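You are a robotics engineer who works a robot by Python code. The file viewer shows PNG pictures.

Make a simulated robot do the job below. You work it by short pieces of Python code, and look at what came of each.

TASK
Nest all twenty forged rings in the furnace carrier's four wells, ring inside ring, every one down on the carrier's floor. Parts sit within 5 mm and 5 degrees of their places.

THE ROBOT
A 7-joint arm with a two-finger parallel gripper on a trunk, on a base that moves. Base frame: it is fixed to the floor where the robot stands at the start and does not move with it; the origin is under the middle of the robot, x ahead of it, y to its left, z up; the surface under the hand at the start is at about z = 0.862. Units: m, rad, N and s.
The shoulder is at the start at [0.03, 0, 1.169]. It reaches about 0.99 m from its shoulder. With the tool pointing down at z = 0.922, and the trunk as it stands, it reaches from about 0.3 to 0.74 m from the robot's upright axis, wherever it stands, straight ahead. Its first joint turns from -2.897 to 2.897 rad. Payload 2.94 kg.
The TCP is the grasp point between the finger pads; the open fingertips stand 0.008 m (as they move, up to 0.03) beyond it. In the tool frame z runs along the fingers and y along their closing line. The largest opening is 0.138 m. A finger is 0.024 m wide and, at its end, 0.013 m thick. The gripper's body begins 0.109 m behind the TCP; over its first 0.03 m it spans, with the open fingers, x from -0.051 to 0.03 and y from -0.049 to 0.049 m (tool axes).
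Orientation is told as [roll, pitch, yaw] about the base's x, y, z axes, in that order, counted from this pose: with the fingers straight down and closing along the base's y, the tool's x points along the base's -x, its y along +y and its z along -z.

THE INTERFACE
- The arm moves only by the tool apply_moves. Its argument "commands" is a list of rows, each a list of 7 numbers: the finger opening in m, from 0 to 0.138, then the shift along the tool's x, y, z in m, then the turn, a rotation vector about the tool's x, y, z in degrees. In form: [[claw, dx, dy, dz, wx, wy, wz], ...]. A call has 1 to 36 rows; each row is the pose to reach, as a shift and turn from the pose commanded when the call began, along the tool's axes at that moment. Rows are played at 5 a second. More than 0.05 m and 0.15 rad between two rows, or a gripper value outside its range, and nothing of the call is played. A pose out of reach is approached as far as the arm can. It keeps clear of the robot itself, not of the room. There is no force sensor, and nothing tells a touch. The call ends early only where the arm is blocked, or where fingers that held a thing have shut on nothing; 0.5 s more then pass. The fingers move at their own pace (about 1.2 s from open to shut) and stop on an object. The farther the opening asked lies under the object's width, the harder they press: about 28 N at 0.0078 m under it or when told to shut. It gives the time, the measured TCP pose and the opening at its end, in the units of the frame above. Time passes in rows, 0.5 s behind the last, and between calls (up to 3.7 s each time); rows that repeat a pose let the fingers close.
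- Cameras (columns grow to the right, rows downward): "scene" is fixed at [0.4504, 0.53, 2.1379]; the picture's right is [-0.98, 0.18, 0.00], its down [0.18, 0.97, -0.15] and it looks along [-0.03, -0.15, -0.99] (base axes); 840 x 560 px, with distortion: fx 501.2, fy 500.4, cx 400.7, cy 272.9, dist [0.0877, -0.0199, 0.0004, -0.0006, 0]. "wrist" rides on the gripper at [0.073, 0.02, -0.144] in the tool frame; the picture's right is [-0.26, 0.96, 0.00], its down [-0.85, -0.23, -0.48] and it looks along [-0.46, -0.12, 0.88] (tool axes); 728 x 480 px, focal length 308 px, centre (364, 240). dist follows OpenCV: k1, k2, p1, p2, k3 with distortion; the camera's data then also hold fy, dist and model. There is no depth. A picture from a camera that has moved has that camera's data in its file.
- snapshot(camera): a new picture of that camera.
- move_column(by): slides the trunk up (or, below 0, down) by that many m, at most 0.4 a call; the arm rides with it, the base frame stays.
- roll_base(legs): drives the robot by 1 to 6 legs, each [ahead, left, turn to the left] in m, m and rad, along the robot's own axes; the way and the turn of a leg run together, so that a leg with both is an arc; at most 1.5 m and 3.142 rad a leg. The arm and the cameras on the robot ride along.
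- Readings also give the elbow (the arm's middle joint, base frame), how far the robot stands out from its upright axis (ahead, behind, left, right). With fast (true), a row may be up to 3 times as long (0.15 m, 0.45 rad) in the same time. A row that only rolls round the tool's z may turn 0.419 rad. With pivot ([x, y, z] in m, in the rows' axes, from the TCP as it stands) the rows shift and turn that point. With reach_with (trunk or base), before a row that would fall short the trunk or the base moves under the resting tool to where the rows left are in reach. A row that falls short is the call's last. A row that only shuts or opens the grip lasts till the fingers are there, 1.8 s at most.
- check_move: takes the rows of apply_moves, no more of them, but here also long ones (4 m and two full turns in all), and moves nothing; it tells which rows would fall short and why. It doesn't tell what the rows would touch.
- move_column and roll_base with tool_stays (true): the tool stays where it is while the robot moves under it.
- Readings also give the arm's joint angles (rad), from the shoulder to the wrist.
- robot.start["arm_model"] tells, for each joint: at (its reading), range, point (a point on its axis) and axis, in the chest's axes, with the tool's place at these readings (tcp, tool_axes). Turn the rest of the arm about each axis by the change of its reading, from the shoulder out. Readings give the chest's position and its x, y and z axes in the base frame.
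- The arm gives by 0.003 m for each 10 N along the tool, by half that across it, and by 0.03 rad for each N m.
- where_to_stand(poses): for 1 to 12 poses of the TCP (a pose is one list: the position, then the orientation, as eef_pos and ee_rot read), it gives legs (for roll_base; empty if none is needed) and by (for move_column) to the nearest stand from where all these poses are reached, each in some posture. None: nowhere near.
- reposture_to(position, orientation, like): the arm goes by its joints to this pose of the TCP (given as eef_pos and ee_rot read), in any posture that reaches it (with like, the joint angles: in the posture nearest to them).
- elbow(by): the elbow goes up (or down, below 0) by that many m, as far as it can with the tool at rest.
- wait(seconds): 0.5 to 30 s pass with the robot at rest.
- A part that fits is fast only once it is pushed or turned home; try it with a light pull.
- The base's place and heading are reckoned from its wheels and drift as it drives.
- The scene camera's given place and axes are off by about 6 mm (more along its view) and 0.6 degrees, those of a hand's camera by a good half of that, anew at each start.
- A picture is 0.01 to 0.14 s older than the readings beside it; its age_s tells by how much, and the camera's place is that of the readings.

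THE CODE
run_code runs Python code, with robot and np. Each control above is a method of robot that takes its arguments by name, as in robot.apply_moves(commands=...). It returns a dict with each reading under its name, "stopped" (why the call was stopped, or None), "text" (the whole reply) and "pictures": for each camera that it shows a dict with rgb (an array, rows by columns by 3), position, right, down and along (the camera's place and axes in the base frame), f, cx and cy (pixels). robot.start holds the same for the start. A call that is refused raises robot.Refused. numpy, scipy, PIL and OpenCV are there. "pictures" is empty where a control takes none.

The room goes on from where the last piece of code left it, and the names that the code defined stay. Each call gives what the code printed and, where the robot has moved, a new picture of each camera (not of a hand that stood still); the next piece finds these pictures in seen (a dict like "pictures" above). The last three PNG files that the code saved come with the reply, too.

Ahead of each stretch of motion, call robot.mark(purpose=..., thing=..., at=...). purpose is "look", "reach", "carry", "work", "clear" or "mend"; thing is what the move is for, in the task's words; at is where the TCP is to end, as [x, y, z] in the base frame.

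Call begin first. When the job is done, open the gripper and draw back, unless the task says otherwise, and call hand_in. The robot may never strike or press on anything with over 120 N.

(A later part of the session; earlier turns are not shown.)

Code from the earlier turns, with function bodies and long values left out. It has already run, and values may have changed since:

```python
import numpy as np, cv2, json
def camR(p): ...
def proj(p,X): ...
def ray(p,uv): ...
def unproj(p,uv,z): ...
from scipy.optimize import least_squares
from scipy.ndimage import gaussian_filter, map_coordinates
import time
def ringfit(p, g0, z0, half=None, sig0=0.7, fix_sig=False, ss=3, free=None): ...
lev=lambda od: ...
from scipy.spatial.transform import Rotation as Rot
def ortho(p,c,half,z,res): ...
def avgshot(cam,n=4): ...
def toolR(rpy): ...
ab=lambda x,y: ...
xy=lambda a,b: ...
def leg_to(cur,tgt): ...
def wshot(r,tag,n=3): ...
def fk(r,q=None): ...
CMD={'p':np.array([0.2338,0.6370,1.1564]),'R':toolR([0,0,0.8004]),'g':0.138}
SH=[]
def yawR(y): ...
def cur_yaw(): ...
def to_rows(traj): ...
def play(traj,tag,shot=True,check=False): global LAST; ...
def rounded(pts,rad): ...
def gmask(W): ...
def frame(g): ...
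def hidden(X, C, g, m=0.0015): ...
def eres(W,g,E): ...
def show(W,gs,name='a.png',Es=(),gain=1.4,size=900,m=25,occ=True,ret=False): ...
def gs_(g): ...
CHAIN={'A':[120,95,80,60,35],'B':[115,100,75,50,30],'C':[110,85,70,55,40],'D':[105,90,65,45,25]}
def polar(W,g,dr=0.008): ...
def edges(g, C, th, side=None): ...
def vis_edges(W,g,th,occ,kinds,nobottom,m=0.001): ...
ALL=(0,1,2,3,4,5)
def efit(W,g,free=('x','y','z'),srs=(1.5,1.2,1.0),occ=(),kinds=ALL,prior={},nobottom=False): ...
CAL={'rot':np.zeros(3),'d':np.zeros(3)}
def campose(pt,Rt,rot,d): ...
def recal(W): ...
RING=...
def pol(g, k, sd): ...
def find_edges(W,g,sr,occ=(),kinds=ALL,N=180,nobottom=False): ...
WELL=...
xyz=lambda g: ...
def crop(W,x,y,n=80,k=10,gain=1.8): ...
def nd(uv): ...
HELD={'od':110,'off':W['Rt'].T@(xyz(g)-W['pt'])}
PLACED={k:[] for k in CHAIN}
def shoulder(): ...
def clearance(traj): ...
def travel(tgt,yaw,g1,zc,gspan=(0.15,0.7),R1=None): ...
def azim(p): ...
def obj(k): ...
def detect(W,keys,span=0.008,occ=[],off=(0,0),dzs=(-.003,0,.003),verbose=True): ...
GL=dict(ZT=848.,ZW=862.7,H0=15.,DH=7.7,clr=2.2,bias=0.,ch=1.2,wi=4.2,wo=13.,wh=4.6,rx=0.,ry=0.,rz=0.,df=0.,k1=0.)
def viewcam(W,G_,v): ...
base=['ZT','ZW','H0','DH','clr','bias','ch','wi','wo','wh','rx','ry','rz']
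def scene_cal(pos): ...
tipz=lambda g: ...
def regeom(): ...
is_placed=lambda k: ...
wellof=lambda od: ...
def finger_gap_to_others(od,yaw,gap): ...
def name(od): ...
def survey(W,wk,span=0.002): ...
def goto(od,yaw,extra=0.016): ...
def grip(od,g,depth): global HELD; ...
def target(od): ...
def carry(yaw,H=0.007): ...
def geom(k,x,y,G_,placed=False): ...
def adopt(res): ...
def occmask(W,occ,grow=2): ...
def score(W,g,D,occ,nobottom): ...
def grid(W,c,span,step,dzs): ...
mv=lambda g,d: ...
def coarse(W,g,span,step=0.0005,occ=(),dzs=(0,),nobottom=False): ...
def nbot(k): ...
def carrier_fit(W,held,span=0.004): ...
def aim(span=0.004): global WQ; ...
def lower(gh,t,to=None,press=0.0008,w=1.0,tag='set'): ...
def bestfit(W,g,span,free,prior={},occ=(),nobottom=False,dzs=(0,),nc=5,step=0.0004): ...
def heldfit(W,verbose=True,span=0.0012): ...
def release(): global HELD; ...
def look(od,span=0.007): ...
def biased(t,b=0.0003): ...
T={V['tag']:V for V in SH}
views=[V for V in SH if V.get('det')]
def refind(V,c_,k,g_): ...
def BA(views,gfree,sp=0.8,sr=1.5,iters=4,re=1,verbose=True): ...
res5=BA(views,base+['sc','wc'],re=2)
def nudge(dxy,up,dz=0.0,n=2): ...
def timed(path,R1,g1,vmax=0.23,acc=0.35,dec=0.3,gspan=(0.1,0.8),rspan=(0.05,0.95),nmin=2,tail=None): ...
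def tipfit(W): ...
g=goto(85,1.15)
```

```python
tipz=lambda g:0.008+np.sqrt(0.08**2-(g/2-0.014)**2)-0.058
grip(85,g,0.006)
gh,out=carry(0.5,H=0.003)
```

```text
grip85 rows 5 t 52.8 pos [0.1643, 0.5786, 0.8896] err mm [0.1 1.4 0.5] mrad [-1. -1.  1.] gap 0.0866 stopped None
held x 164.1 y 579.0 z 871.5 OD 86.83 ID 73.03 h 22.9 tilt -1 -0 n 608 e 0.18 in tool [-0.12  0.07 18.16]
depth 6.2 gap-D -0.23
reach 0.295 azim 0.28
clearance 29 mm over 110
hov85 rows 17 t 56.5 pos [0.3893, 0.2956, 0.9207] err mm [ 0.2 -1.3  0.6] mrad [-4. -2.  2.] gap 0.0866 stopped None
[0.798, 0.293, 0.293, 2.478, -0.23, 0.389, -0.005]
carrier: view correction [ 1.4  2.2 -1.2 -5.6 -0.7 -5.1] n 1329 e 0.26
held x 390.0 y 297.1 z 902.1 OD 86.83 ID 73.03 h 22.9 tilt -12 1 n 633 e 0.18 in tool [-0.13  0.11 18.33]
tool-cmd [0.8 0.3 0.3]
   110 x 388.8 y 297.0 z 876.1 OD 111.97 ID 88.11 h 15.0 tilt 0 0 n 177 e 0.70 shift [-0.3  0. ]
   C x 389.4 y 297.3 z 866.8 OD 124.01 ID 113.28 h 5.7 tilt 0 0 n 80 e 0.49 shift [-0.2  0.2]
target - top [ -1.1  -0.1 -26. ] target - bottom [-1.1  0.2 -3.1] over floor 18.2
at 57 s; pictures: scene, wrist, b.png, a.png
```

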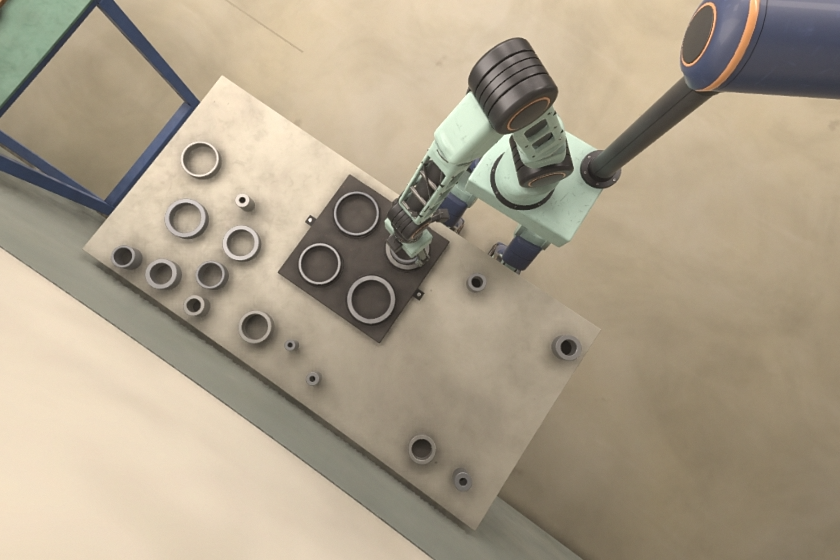

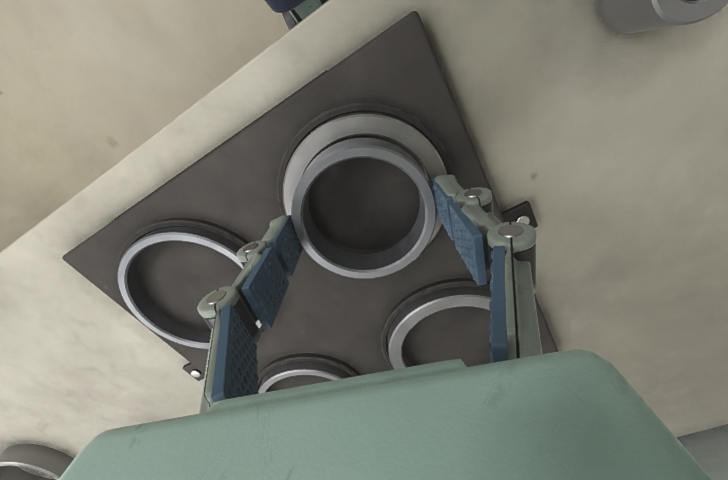

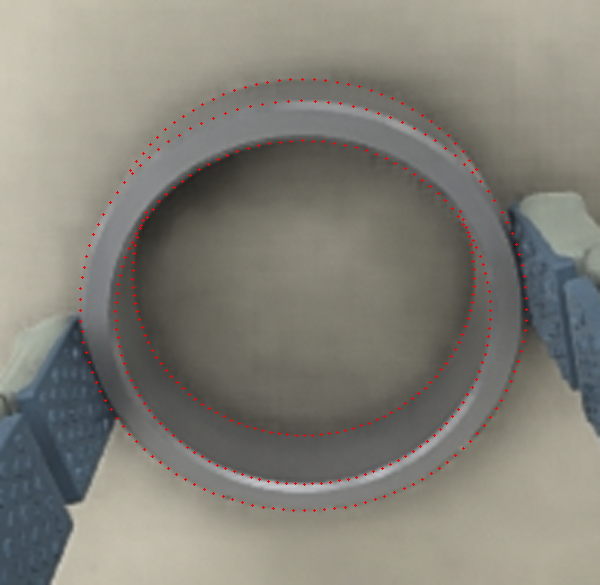

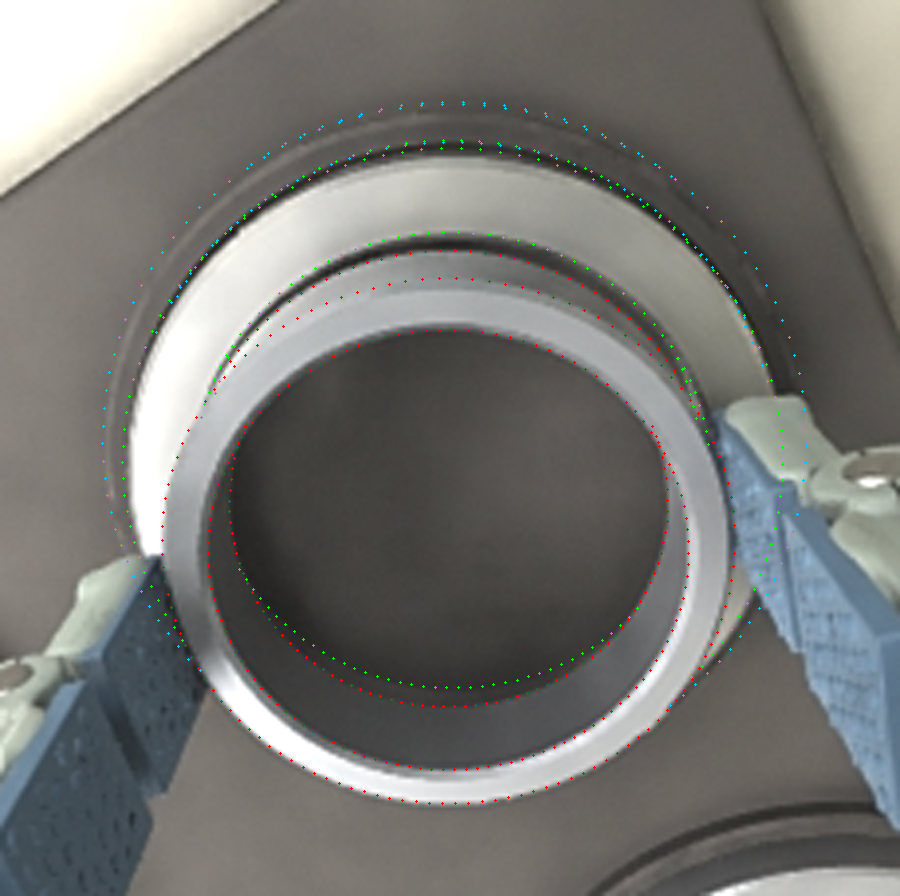

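```python
def carrier_fit(W,held,span=0.004,nc=6,rp=(1.2,1.2,1.5)):
    ks=[k for wk in WELL for k in [wk]+PLACED[wk]]
    others=lambda k:[obj(j) for j in ks if j!=k and not isinstance(j,str) and (obj(j)['z']>obj(k)['z']+0.003)]
    ks=[k for k in ks if sum(v[1].sum() for v in vis_edges(W,obj(k),np.arange(36)*np.pi/18,held,ALL,nbot(k)))>3] if True else ks
    D=grid(W,W['pt']-[0,0,0.04],span,0.0005,(-.0012,0,.0012))
    sc=sum(score(W,obj(k),D,held+others(k),nbot(k)) for k in ks); C=[np.zeros(3)]
    for i in np.argsort(-sc):
        if all(np.linalg.norm((D[i]-c)*[1,1,.7])>0.0008 for c in C): C.append(D[i])
        if len(C)>nc: break
    R_=[]
    for d in C:
        q=np.r_[-d*1e3,0,0,0]
        for sr in (1.5,1.2,1.0):
            Wq=dict(W,**viewcam(W,GL,q)); hq=[mv(h,q[:3]/1e3) for h in held]
            Es={k:find_edges(Wq,obj(k),sr,hq+others(k),nobottom=nbot(k)) for k in ks}
            f=lambda q:np.concatenate([eres(viewcam(W,GL,q),obj(k),E)*E[:,7] for k,E in Es.items() if len(E)]+[q[3:]/rp*0.25]*16)
            o=least_squares(f,q,loss='soft_l1',f_scale=0.25,max_nfev=15); q=o.x
        c_=viewcam(W,GL,q); Q=sum(np.sum(np.sqrt(E[:,7])*np.exp(-.5*(eres(c_,obj(k),E)/0.35)**2)) for k,E in Es.items() if len(E))
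        R_.append((Q,q,Es,o))
    R_.sort(key=lambda t:-t[0]); Q,q,Es,o=R_[0]
    print('carrier: view correction',q.round(1),'n',len(o.fun),'e %.2f'%(np.median(abs(o.fun))*1.48),'scores',[int(t[0]) for t in R_])
    W['det']={k:(dict(obj(k)),E) for k,E in Es.items() if len(E)>20}; W['q']=q
    Wq=dict(W,**viewcam(W,GL,q)); Wq['pt']=W['pt']+q[:3]/1e3; Wq['Rt']=Rot.from_rotvec(q[3:]/1e3).as_matrix()@W['Rt']
    return Wq
t0=time.time(); gh,out=aim(0.003); print(time.time()-t0)
```

```text
carrier: view correction [ 0.6  1.  -0.1  0.7  0.9  0.2] n 1363 e 0.19 scores [960, 959, 959, 958, 913, 869, 818]
held x 389.2 y 296.1 z 903.2 OD 86.83 ID 73.03 h 22.9 tilt -6 2 n 634 e 0.18 in tool [-0.13  0.11 18.34]
tool-cmd [ 0.  -0.8  1.4]
   110 x 389.1 y 297.1 z 876.1 OD 111.97 ID 88.11 h 15.0 tilt 0 0 n 143 e 0.23 shift [-0.1  0.1]
   C x 389.8 y 296.9 z 866.8 OD 124.01 ID 113.28 h 5.7 tilt 0 0 n 79 e 0.17 shift [ 0.2 -0.2]
target - top [ -0.1   1.  -27.1] target - bottom [-0.   1.1 -4.2] over floor 19.2
4.747081756591797
at 57 s; pictures: a.png
```

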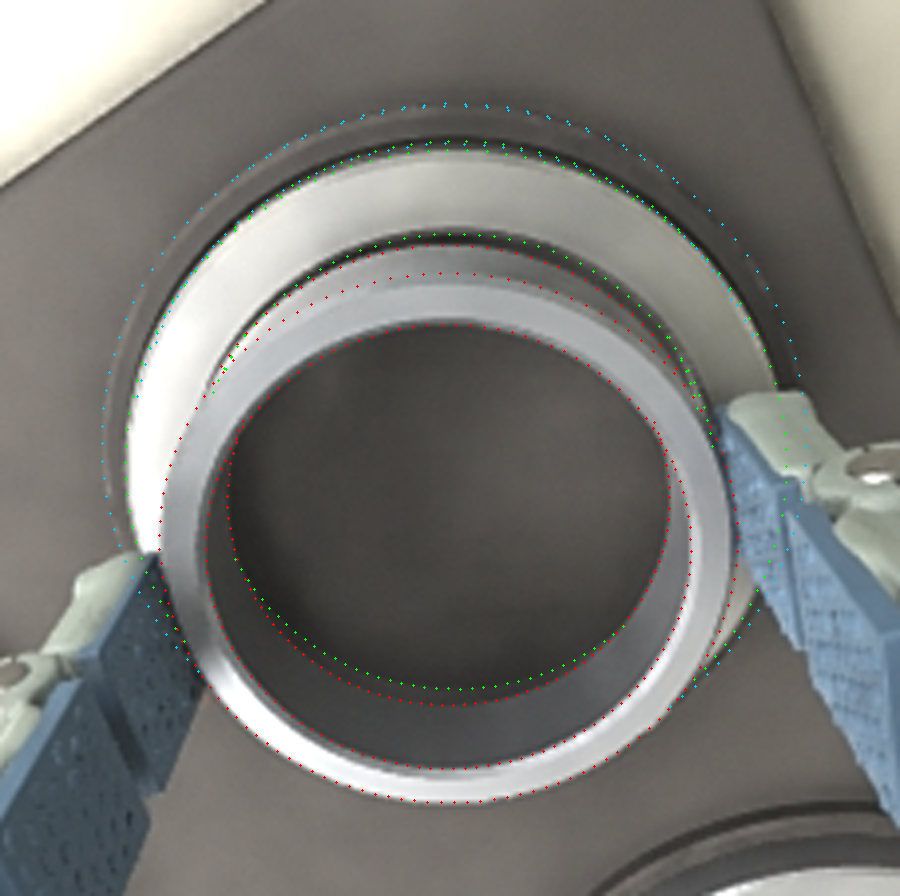

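```python
def lower(gh,t,to=None,press=0.0007,tag='set',gain=1.0):
    bot=xyz(gh)-frame(gh)[:,2]*gh['h']; H=bot[2]-t['z']; ref=bot if H>0 else (bot+xyz(gh))/2
    zf=(GL['ZW']-GL['wh'])/1e3-press if to is None else t['z']+to
    d=np.r_[(xyz(t)-ref)[:2]*gain,zf-bot[2]]; p=CMD['p']; tgt=p+d; tr=[]
    if H>0:
        for z in (-0.3*H,-H+0.0003,-H-0.003):
            if z>d[2]+0.0005: tr.append((p+np.r_[d[:2],z],CMD['R'],CMD['g']))
        if tr: p=tr[-1][0]
    L=p[2]-tgt[2]; n=1 if L<0.003 else max(2,int(np.ceil(L/0.007))); u=np.arange(1,n+1)/n; u=0.4*u+0.6*u*u*(3-2*u)
    tr+=[(p+(tgt-p)*x,CMD['R'],CMD['g']) for x in u]
    play(tr,tag+'%d'%HELD['od'])
    return aim(0.0025)
tilt=lambda g:np.hypot(g['tx'],g['ty'])
def insert(gh,out):
    g0=gh
    gh,out=lower(gh,out[0],to=-0.005,tag='ent')
    dep=out[0]['z']-(gh['z']-gh['h']); dt=np.hypot(gh['tx']-g0['tx'],gh['ty']-g0['ty'])
    print('entered %.1f tilt change %.0f'%(dep*1e3,dt*1e3))
    if dep-tilt(gh)*gh['Ro']<0.003 or dt>0.015: print('NOT CLEAN'); return gh,out,False
    gh,out=lower(gh,out[0],gain=0.7)
    ok=gh['z']-gh['h']-(GL['ZW']-GL['wh'])/1e3<0.001 and tilt(gh)<0.015
    print('seated',ok); return gh,out,ok
gh,out,ok=insert(gh,out)
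```

```text
ent85 rows 4 t 57.7 pos [0.3873, 0.2976, 0.9116] err mm [-1.7 -0.4  0.7] mrad [-3. -1.  1.] gap 0.0866 stopped None
carrier: view correction [-1.   0.9 -0.   0.7  0.9 -0.6] n 1330 e 0.19 scores [948, 946, 946, 945, 912, 827, 709]
held x 388.5 y 297.7 z 893.8 OD 86.83 ID 73.03 h 22.9 tilt -5 -1 n 634 e 0.18 in tool [-0.15  0.11 18.37]
tool-cmd [-0.6 -0.4  1.3]
   110 x 389.1 y 297.1 z 876.1 OD 111.97 ID 88.11 h 15.0 tilt 0 0 n 158 e 0.20 shift [-0.1  0.1]
   C x 389.7 y 297.0 z 866.8 OD 124.01 ID 113.28 h 5.7 tilt 0 0 n 89 e 0.19 shift [ 0.1 -0.1]
target - top [  0.5  -0.6 -17.8] target - bottom [ 0.5 -0.5  5.1] over floor 9.9
entered 5.1 tilt change 3
set85 rows 2 t 58.3 pos [0.3893, 0.2981, 0.9028] err mm [-0.1  0.5  2.5] mrad [ 0. -1.  2.] gap 0.0866 stopped None
carrier: view correction [-0.2  0.6  1.7 -0.1  0.9  0.5] n 1370 e 0.19 scores [988, 987, 890, 823, 781, 659, 649]
held x 388.9 y 297.7 z 884.8 OD 86.83 ID 73.03 h 22.9 tilt -0 -3 n 642 e 0.19 in tool [-0.13  0.09 18.35]
tool-cmd [-0.6 -0.1  2.8]
   110 x 389.1 y 297.1 z 876.1 OD 111.97 ID 88.11 h 15.0 tilt 0 0 n 242 e 0.19 shift [-0.1  0.1]
   C x 389.7 y 297.0 z 866.8 OD 124.01 ID 113.28 h 5.7 tilt 0 0 n 108 e 0.18 shift [ 0.1 -0.1]
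target - top [ 0.2 -0.7 -8.7] target - bottom [ 0.2 -0.6 14.2] over floor 0.8
seated True
at 58 s; pictures: scene, wrist, a.png
```

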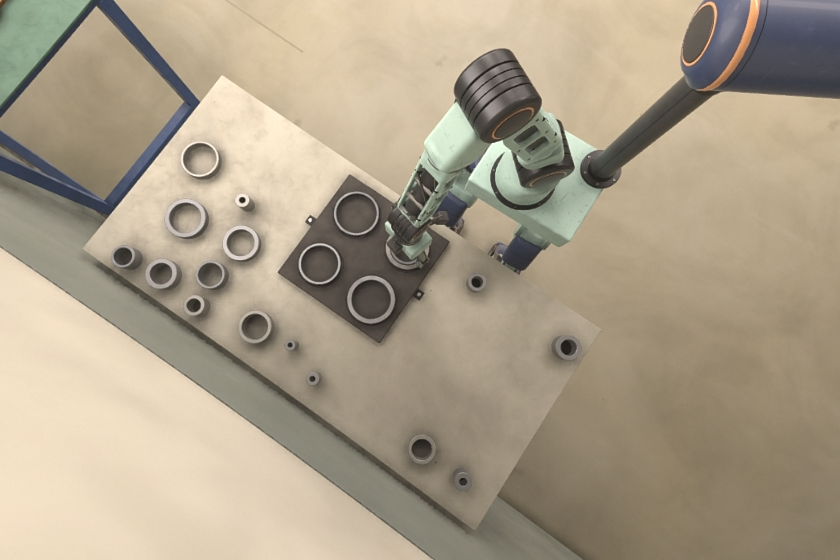

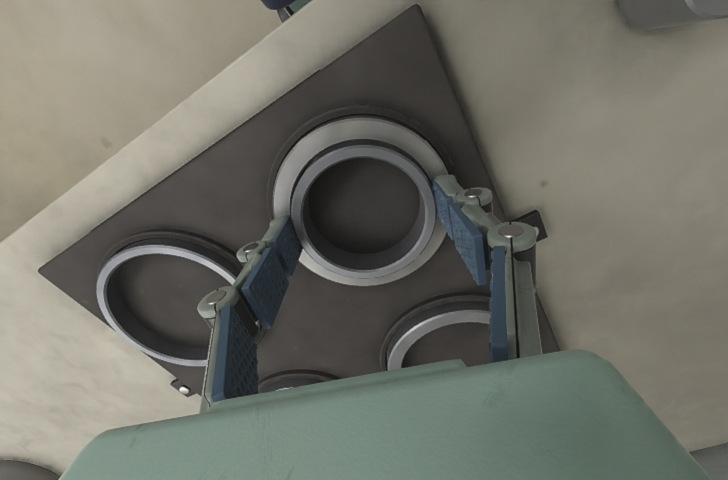

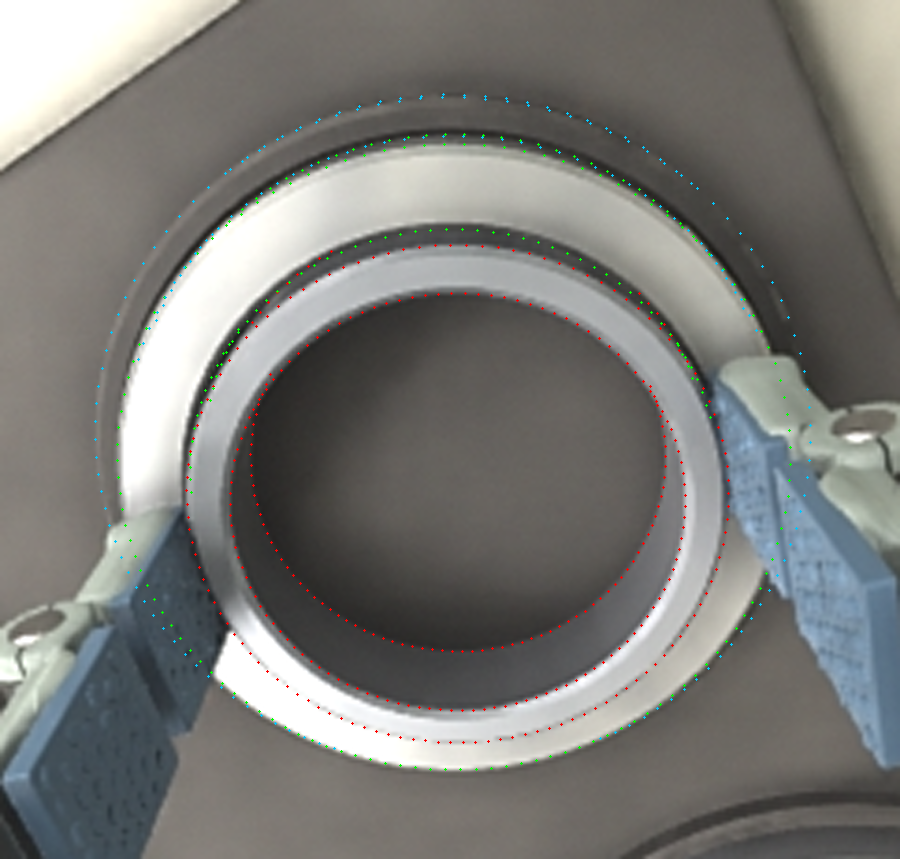

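```python
release()
g=goto(90,0.4)
```

```text
open85 rows 1 t 59.0 pos [0.3892, 0.2992, 0.9002] err mm [-0.2  1.6 -0.1] mrad [ 0. -1.  2.] gap 0.1015 stopped None
carrier: view correction [-1.9  0.7  0.6  1.1  0.9  1. ] n 1379 e 0.19 scores [1000, 999, 999, 815, 812, 665, 604]
released x 388.9 y 297.7 z 884.6 OD 86.83 ID 73.03 h 22.9 tilt -1 2 n 624 e 0.18 dz 0.6 off well centre [-0.7  0.6]
reach 0.699 azim -0.02 finger room 36 mm
clearance 30 mm over 85
pre90 rows 15 t 62.5 pos [0.8038, 0.2005, 0.9135] err mm [-0.   0.2  2.5] mrad [ 0. -1.  3.] gap 0.1083 stopped None
ring x 804.2 y 202.4 z 872.5 OD 91.86 ID 68.01 h 22.9 tilt 0 0 n 534 e 0.19 vs model [0.4 2.1 0.9] vs tool [  0.4   1.3 -40.6] cam-cmd [0.  0.8 2.1]
free x 804.5 y 202.4 z 870.8 OD 91.86 ID 69.28 h 23.4 tilt 0 0 n 580 e 0.35
at 62 s; pictures: scene, wrist, b.png, a.png
```

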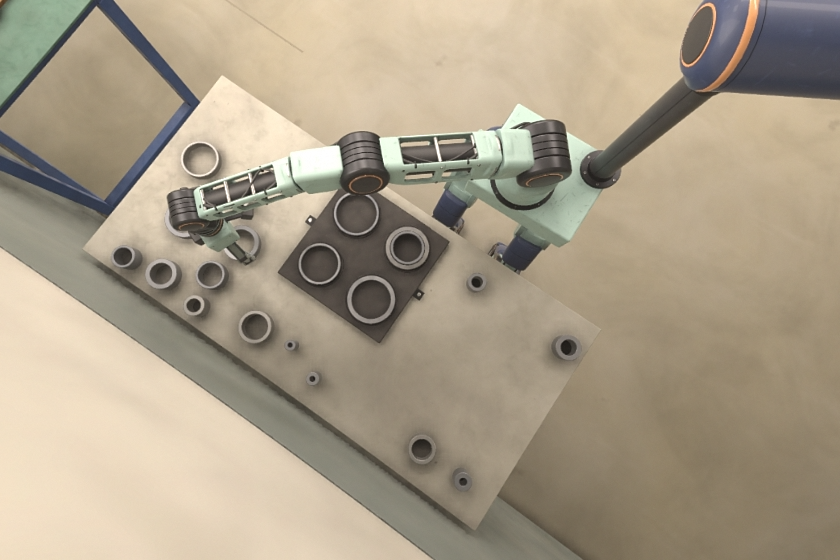

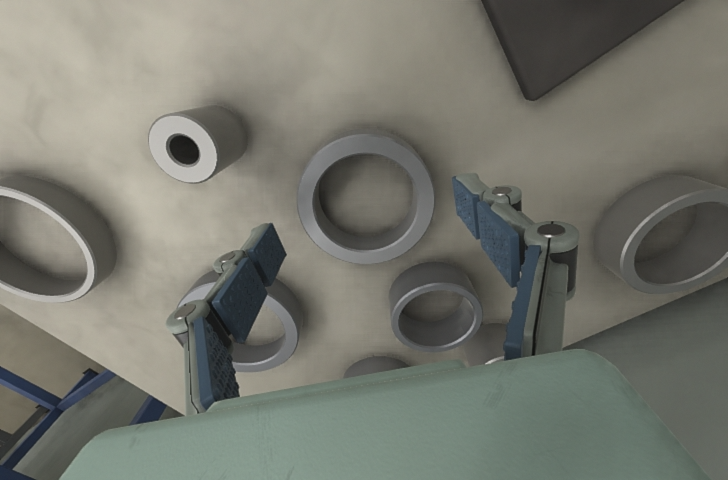

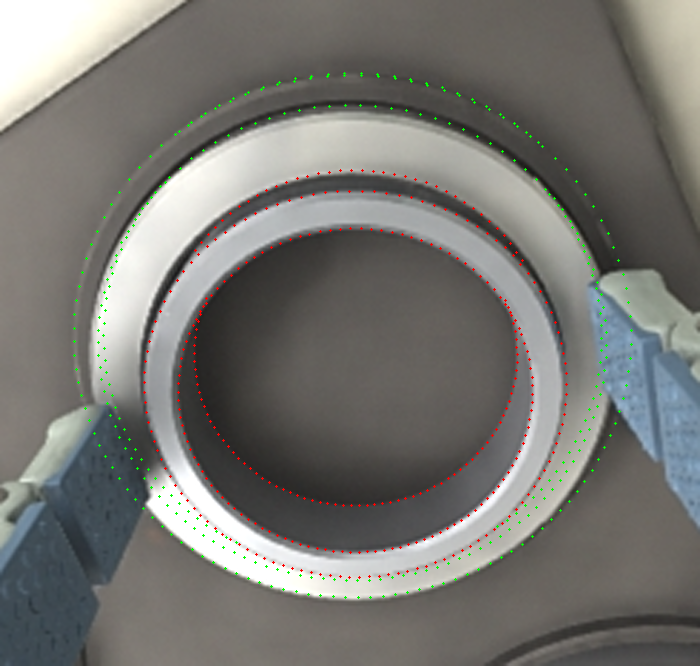

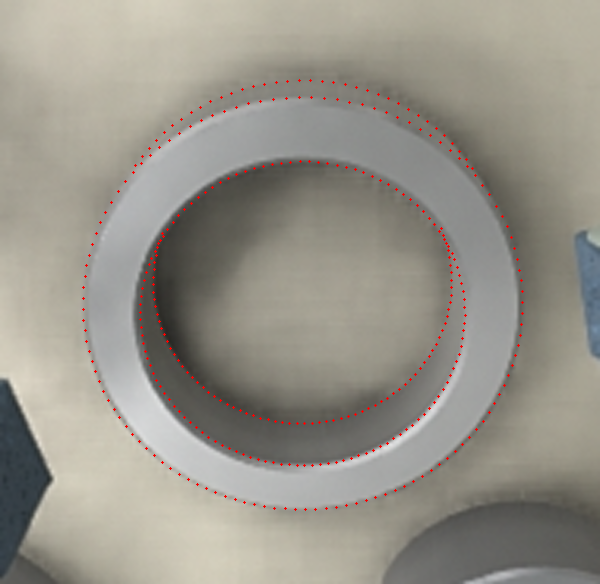

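```python
GL['DH']=8.0; regeom()
grip(90,g,0.006)
gh,out=carry(0.4,H=0.003)
```

```text
grip90 rows 5 t 65.0 pos [0.8036, 0.2004, 0.888] err mm [-0.6 -1.2  0.2] mrad [ 2. -0.  3.] gap 0.0913 stopped None
held x 804.9 y 199.4 z 873.1 OD 91.86 ID 68.01 h 23.0 tilt -1 3 n 607 e 0.18 in tool [-0.81  0.1  16.35]
depth 7.0 gap-D -0.56
reach 0.518 azim 0.15
clearance 33 mm over 105
hov90 rows 14 t 68.7 pos [0.6152, 0.2923, 0.9181] err mm [-0.3 -1.8 -0.3] mrad [ 2. -0.  3.] gap 0.0913 stopped None
[0.824, 0.698, 0.225, 1.714, -0.208, 0.754, -0.098]
carrier: view correction [-0.  -0.5  1.8 -0.2 -0.3  0.5] n 872 e 0.18 scores [635, 635, 459, 456, 386, 298, 289]
held x 616.6 y 292.2 z 902.2 OD 91.86 ID 68.01 h 23.0 tilt -4 2 n 640 e 0.18 in tool [-0.79  0.11 16.46]
tool-cmd [ 0.4 -2.3  0.2]
   105 x 616.3 y 294.4 z 876.1 OD 106.94 ID 93.14 h 15.0 tilt 0 0 n 85 e 0.14 shift [ 0.1 -0.1]
   D x 616.0 y 294.2 z 866.8 OD 118.99 ID 108.26 h 5.7 tilt 0 0 n 96 e 0.31 shift [0.1 0.1]
target - top [ -0.3   2.2 -26.1] target - bottom [-0.2  2.2 -3.1] over floor 18.1
at 69 s; pictures: scene, wrist, b.png, a.png
```

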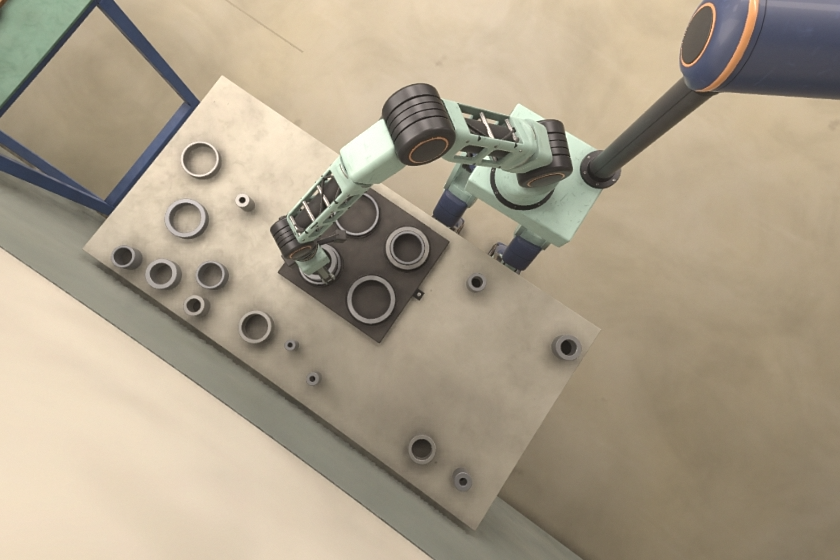

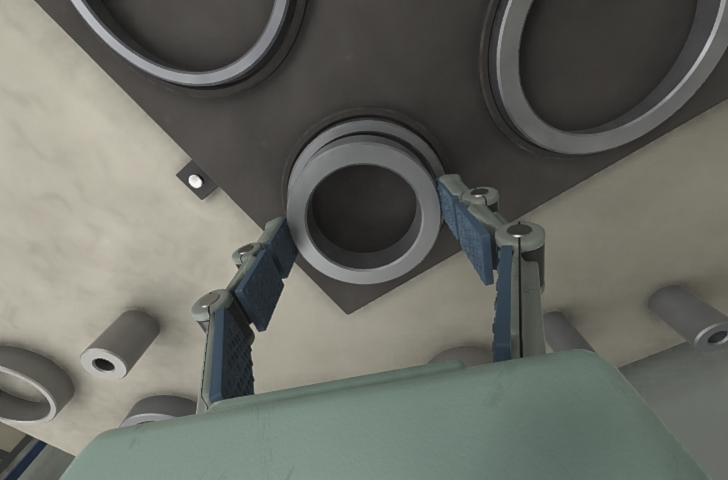

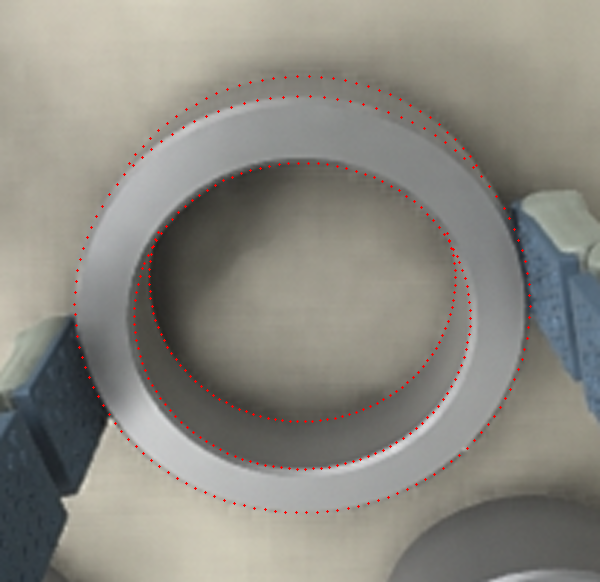

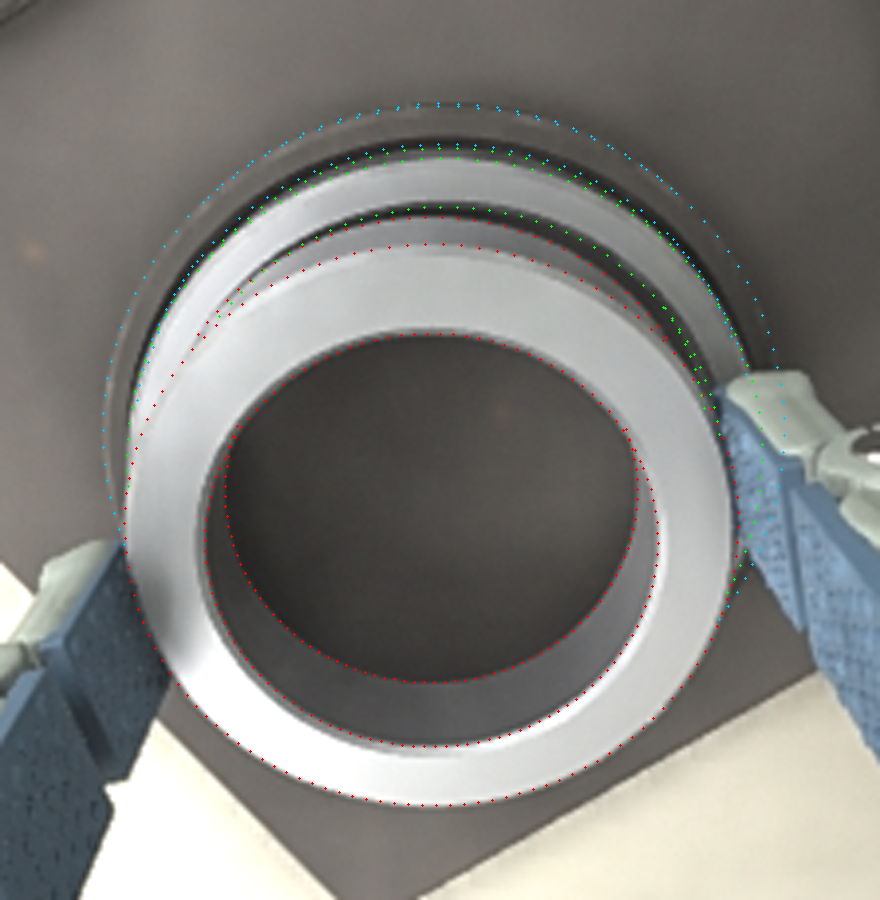

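```python
def lagged(t,k=0.5):
    e=(WQ['pt']-CMD['p']-BIAS); return mv(t,[k*e[0],k*e[1],0])
BIAS=np.zeros(3)
gh,out=lower(gh,lagged(out[0]),to=0.0,tag='mouth')
```

```text
mouth90 rows 2 t 69.4 pos [0.6156, 0.2948, 0.9159] err mm [ 0.1 -0.4  0.6] mrad [ 0. -1.  3.] gap 0.0913 stopped None
carrier: view correction [ 0.3 -0.5 -0.1  0.5  0.1 -0.5] n 913 e 0.18 scores [655, 614, 486, 455, 423, 334, 280]
held x 616.6 y 295.2 z 899.7 OD 91.86 ID 68.01 h 23.0 tilt -3 0 n 628 e 0.18 in tool [-0.77  0.1  16.43]
tool-cmd [ 0.5 -0.4  0.8]
   105 x 616.3 y 294.4 z 876.1 OD 106.94 ID 93.14 h 15.0 tilt 0 0 n 125 e 0.23 shift [ 0.1 -0.1]
   D x 616.0 y 294.2 z 866.8 OD 118.99 ID 108.26 h 5.7 tilt 0 0 n 91 e 0.32 shift [0.1 0.1]
target - top [ -0.3  -0.7 -23.6] target - bottom [-0.3 -0.7 -0.6] over floor 15.6
at 69 s; pictures: scene, wrist, a.png
```

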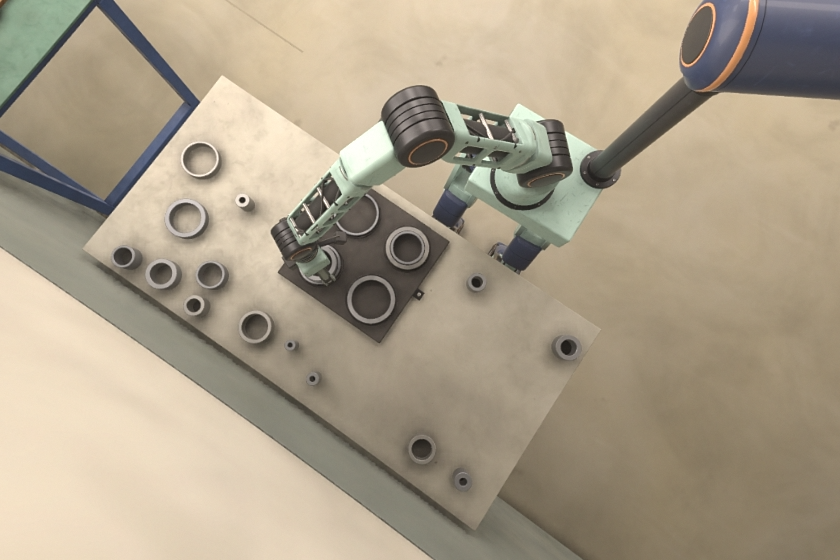

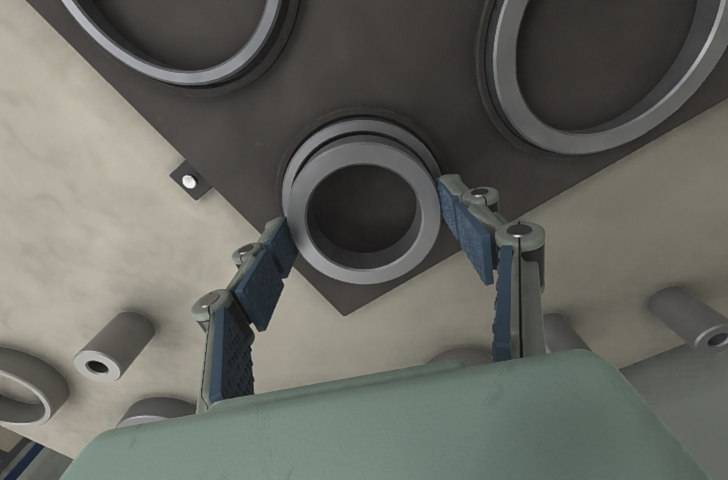

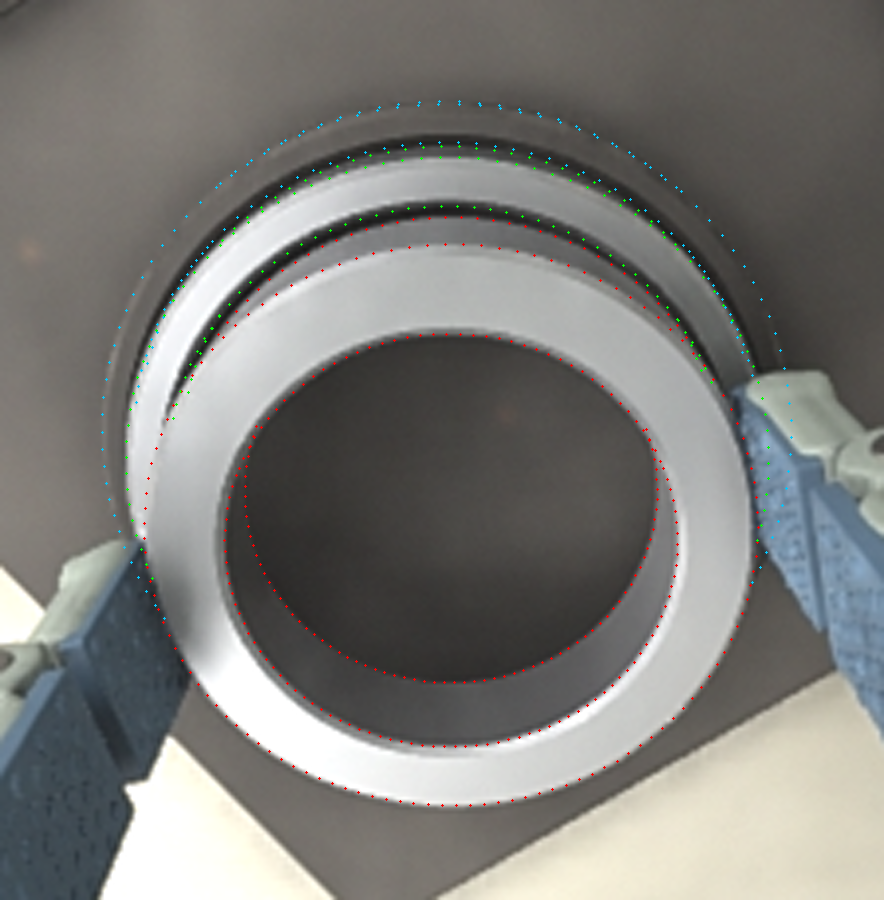

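```python
def insert(gh,out,k=0.65):
    g0=gh
    gh,out=lower(gh,lagged(out[0],k),to=-0.0055,tag='ent')
    dep=out[0]['z']-(gh['z']-gh['h']); dt=np.hypot(gh['tx']-g0['tx'],gh['ty']-g0['ty'])
    print('entered %.1f tilt change %.0f'%(dep*1e3,dt*1e3))
    if dep-tilt(gh)*gh['Ro']<0.003 or dt>0.015: print('NOT CLEAN'); return gh,out,False
    gh,out=lower(gh,out[0],gain=0.7)
    ok=gh['z']-gh['h']-(GL['ZW']-GL['wh'])/1e3<0.0013 and tilt(gh)<0.015
    print('seated',ok); return gh,out,ok
gh,out,ok=insert(gh,out,0.3)
```

```text
ent90 rows 4 t 70.5 pos [0.6154, 0.2954, 0.911] err mm [0.  1.  1.8] mrad [-0.  1.  4.] gap 0.0913 stopped None
carrier: view correction [ 0.3 -0.1  0.9 -0.1 -0.1 -0.8] n 927 e 0.18 scores [678, 676, 456, 420, 395, 322, 291]
held x 616.0 y 295.0 z 893.8 OD 91.86 ID 68.01 h 23.0 tilt -3 -0 n 634 e 0.18 in tool [-0.85  0.08 16.63]
tool-cmd [-0.   0.2  1.2]
   105 x 616.3 y 294.4 z 876.1 OD 106.94 ID 93.14 h 15.0 tilt 0 0 n 140 e 0.19 shift [ 0.1 -0.1]
   D x 616.0 y 294.2 z 866.8 OD 118.99 ID 108.26 h 5.7 tilt 0 0 n 123 e 0.36 shift [0.1 0.1]
target - top [  0.3  -0.6 -17.7] target - bottom [ 0.3 -0.6  5.3] over floor 9.7
entered 5.3 tilt change 1
set90 rows 2 t 71.2 pos [0.6147, 0.295, 0.9016] err mm [-0.8  1.   2.8] mrad [ 1. -2.  4.] gap 0.0913 stopped None
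carrier: view correction [-0.1 -0.7 -0.6 -0.9 -0.5  1.9] n 959 e 0.18 scores [686, 684, 631, 397, 323, 301, 280]
held x 616.2 y 294.6 z 885.6 OD 91.86 ID 68.01 h 23.0 tilt -3 -4 n 641 e 0.18 in tool [-0.79  0.1  16.48]
tool-cmd [-0.1  0.2  3.2]
   105 x 616.3 y 294.4 z 876.1 OD 106.94 ID 93.14 h 15.0 tilt 0 0 n 177 e 0.19 shift [ 0.1 -0.1]
   D x 616.0 y 294.2 z 866.8 OD 118.99 ID 108.26 h 5.7 tilt 0 0 n 126 e 0.36 shift [0.1 0.1]
target - top [ 0.1 -0.2 -9.5] target - bottom [ 0.  -0.1 13.5] over floor 1.5
seated False
at 71 s; pictures: scene, wrist, a.png
```

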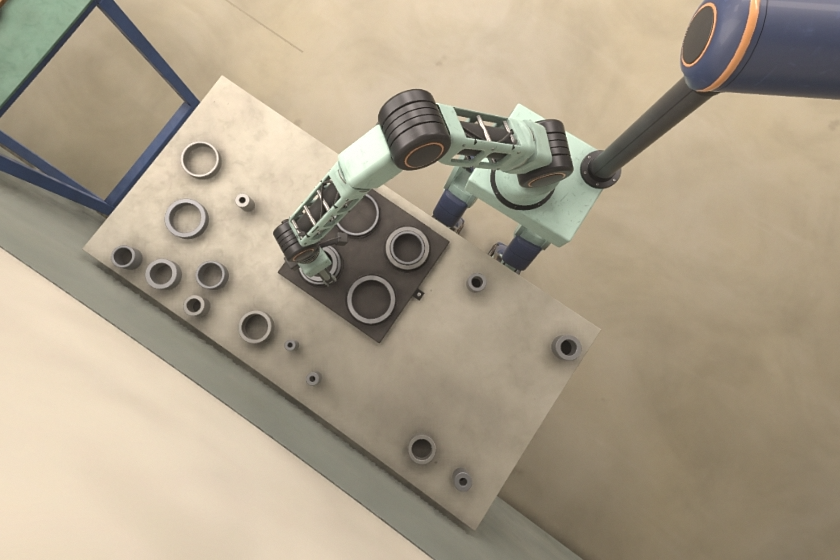

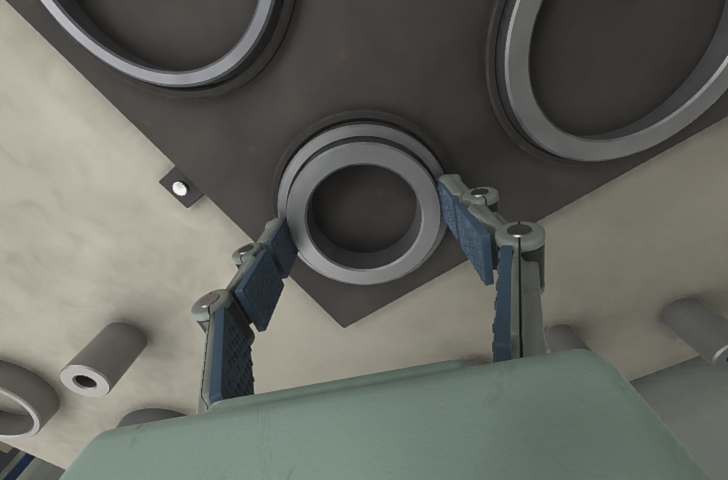

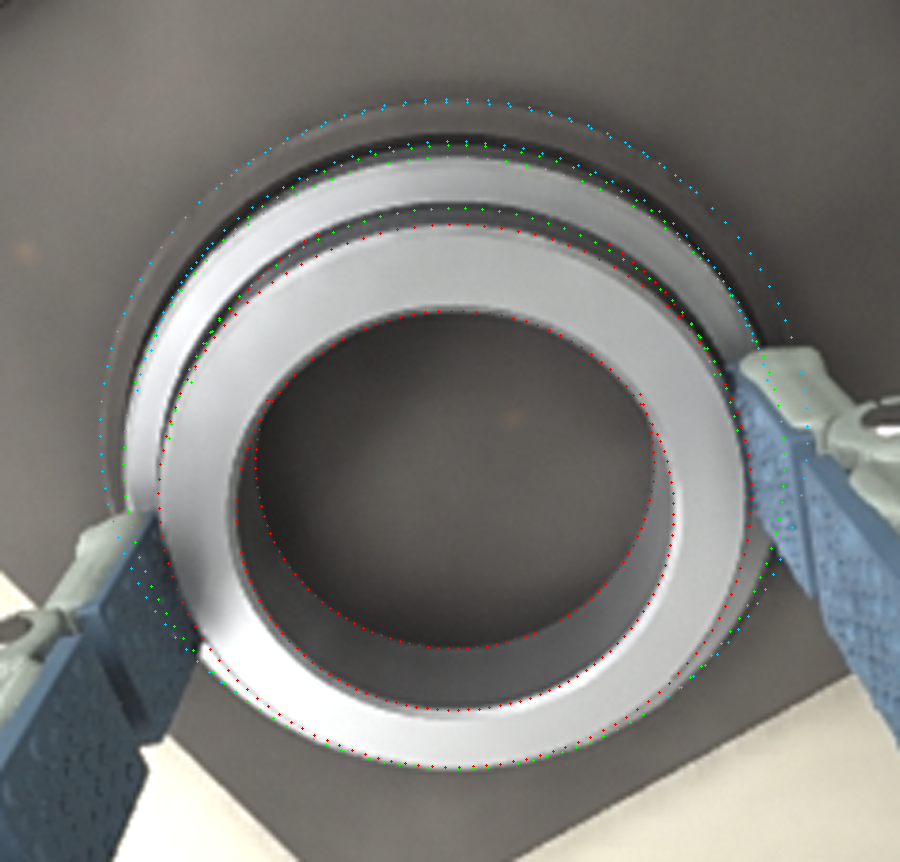

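```python
release()
g=goto(65,0.9)
tipfit(SH[-1])
```

```text
open90 rows 1 t 72.0 pos [0.6153, 0.2938, 0.8989] err mm [-0.2 -0.2  0.1] mrad [1. 1. 2.] gap 0.1064 stopped None
carrier: view correction [-0.8 -0.3 -0.8  1.4  0.6 -0.9] n 1051 e 0.19 scores [729, 729, 448, 447, 446, 411, 274]
released x 616.4 y 294.3 z 884.3 OD 91.86 ID 68.01 h 23.0 tilt -1 -0 n 596 e 0.18 dz 0.3 off well centre [0.5 0.2]
reach 0.668 azim 1.03 finger room 38 mm
clearance 30 mm over 90
pre65 rows 17 t 75.9 pos [0.4503, 0.7877, 0.9249] err mm [-0.5  0.2 -0.1] mrad [-1. -0.  0.] gap 0.0833 stopped None
ring x 450.6 y 787.9 z 879.8 OD 66.73 ID 47.90 h 31.0 tilt 0 0 n 583 e 0.19 vs model [-0.2  0.3  0. ] vs tool [ -0.3   0.2 -45.2] cam-cmd [0.1 0.1 0. ]
free x 451.0 y 788.0 z 878.1 OD 66.73 ID 48.86 h 31.4 tilt 0 0 n 615 e 0.20
tips gap 83.3 y -0.04 z 25.88 model 25.07
at 76 s; pictures: scene, wrist, b.png, a.png
```

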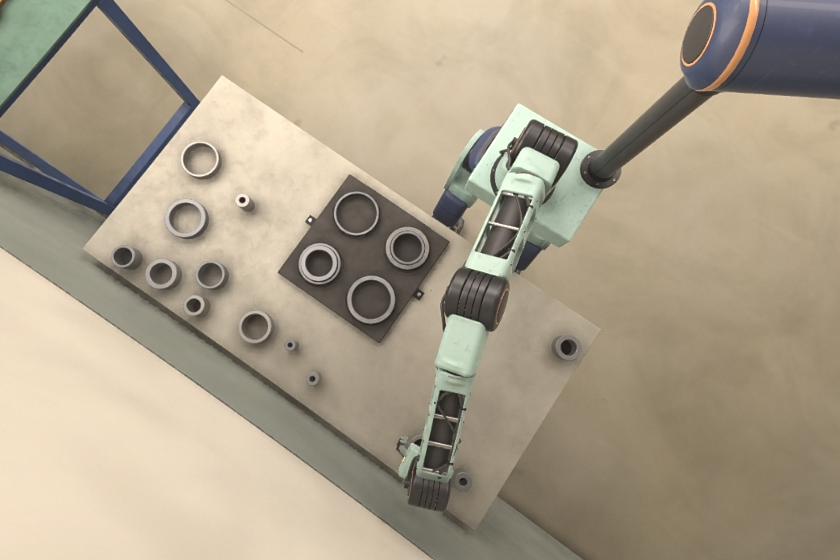

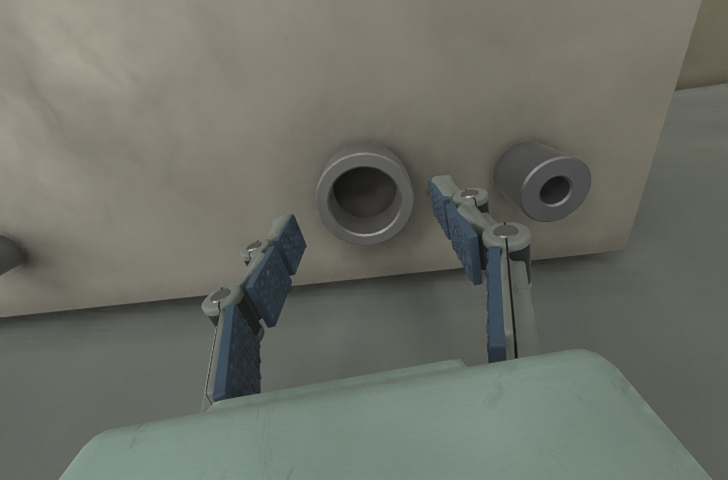

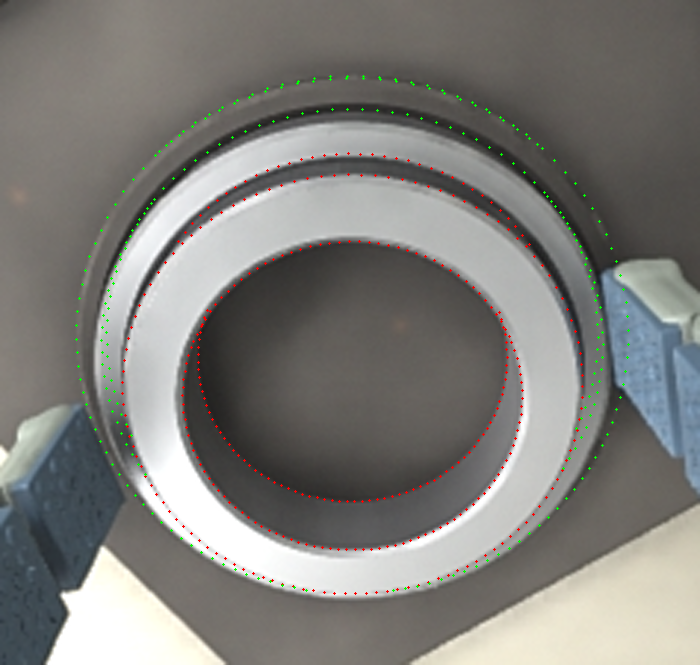

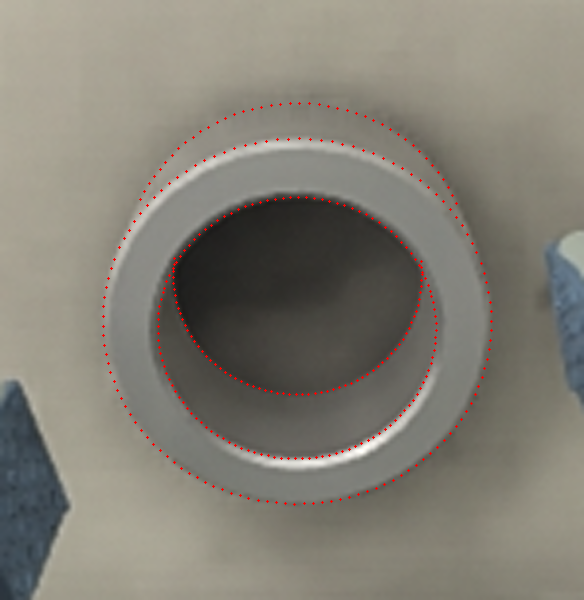

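```python
tipz=lambda g:0.008+1.02*(np.sqrt(0.08**2-(g/2-0.014)**2)-0.058)
grip(65,g,0.005)
gh,out=carry(0.4,H=0.003)
```

```text
grip65 rows 5 t 77.6 pos [0.451, 0.7883, 0.9041] err mm [0.5 0.5 1.3] mrad [-1. -0.  0.] gap 0.0665 stopped None
held x 450.1 y 787.8 z 879.6 OD 66.73 ID 47.90 h 31.0 tilt -2 -1 n 628 e 0.15 in tool [ 0.64  0.09 24.2 ]
depth 3.8 gap-D -0.23
reach 0.518 azim 0.15
clearance 27 mm over 90
hov65 rows 20 t 81.8 pos [0.6166, 0.2943, 0.9429] err mm [-0.5 -0.2  0.6] mrad [-3. -0. -1.] gap 0.0665 stopped None
[0.817, 0.658, 0.225, 1.7, -0.194, 0.805, -0.101]
carrier: view correction [-0.9 -1.3 -0.2 -0.8 -0.6 -0.6] n 935 e 0.18 scores [654, 653, 646, 637, 497, 342, 315]
held x 617.0 y 293.3 z 918.2 OD 66.73 ID 47.90 h 31.0 tilt -4 2 n 611 e 0.18 in tool [ 0.66  0.13 24.3 ]
tool-cmd [ 0.5 -0.9  0.3]
   90 x 616.4 y 294.1 z 884.1 OD 91.86 ID 68.01 h 23.0 tilt 0 0 n 146 e 0.34 shift [-0.1 -0.2]
   105 x 615.2 y 294.4 z 876.1 OD 106.94 ID 93.14 h 15.0 tilt 0 0 n 147 e 0.64 shift [-1.  -0.2]
   D x 616.5 y 294.0 z 866.8 OD 118.99 ID 108.26 h 5.7 tilt 0 0 n 58 e 0.51 shift [ 0.6 -0.2]
target - top [ -0.5   0.8 -34.2] target - bottom [-0.4  0.9 -3.2] over floor 26.2
at 82 s; pictures: scene, wrist, b.png, a.png
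```

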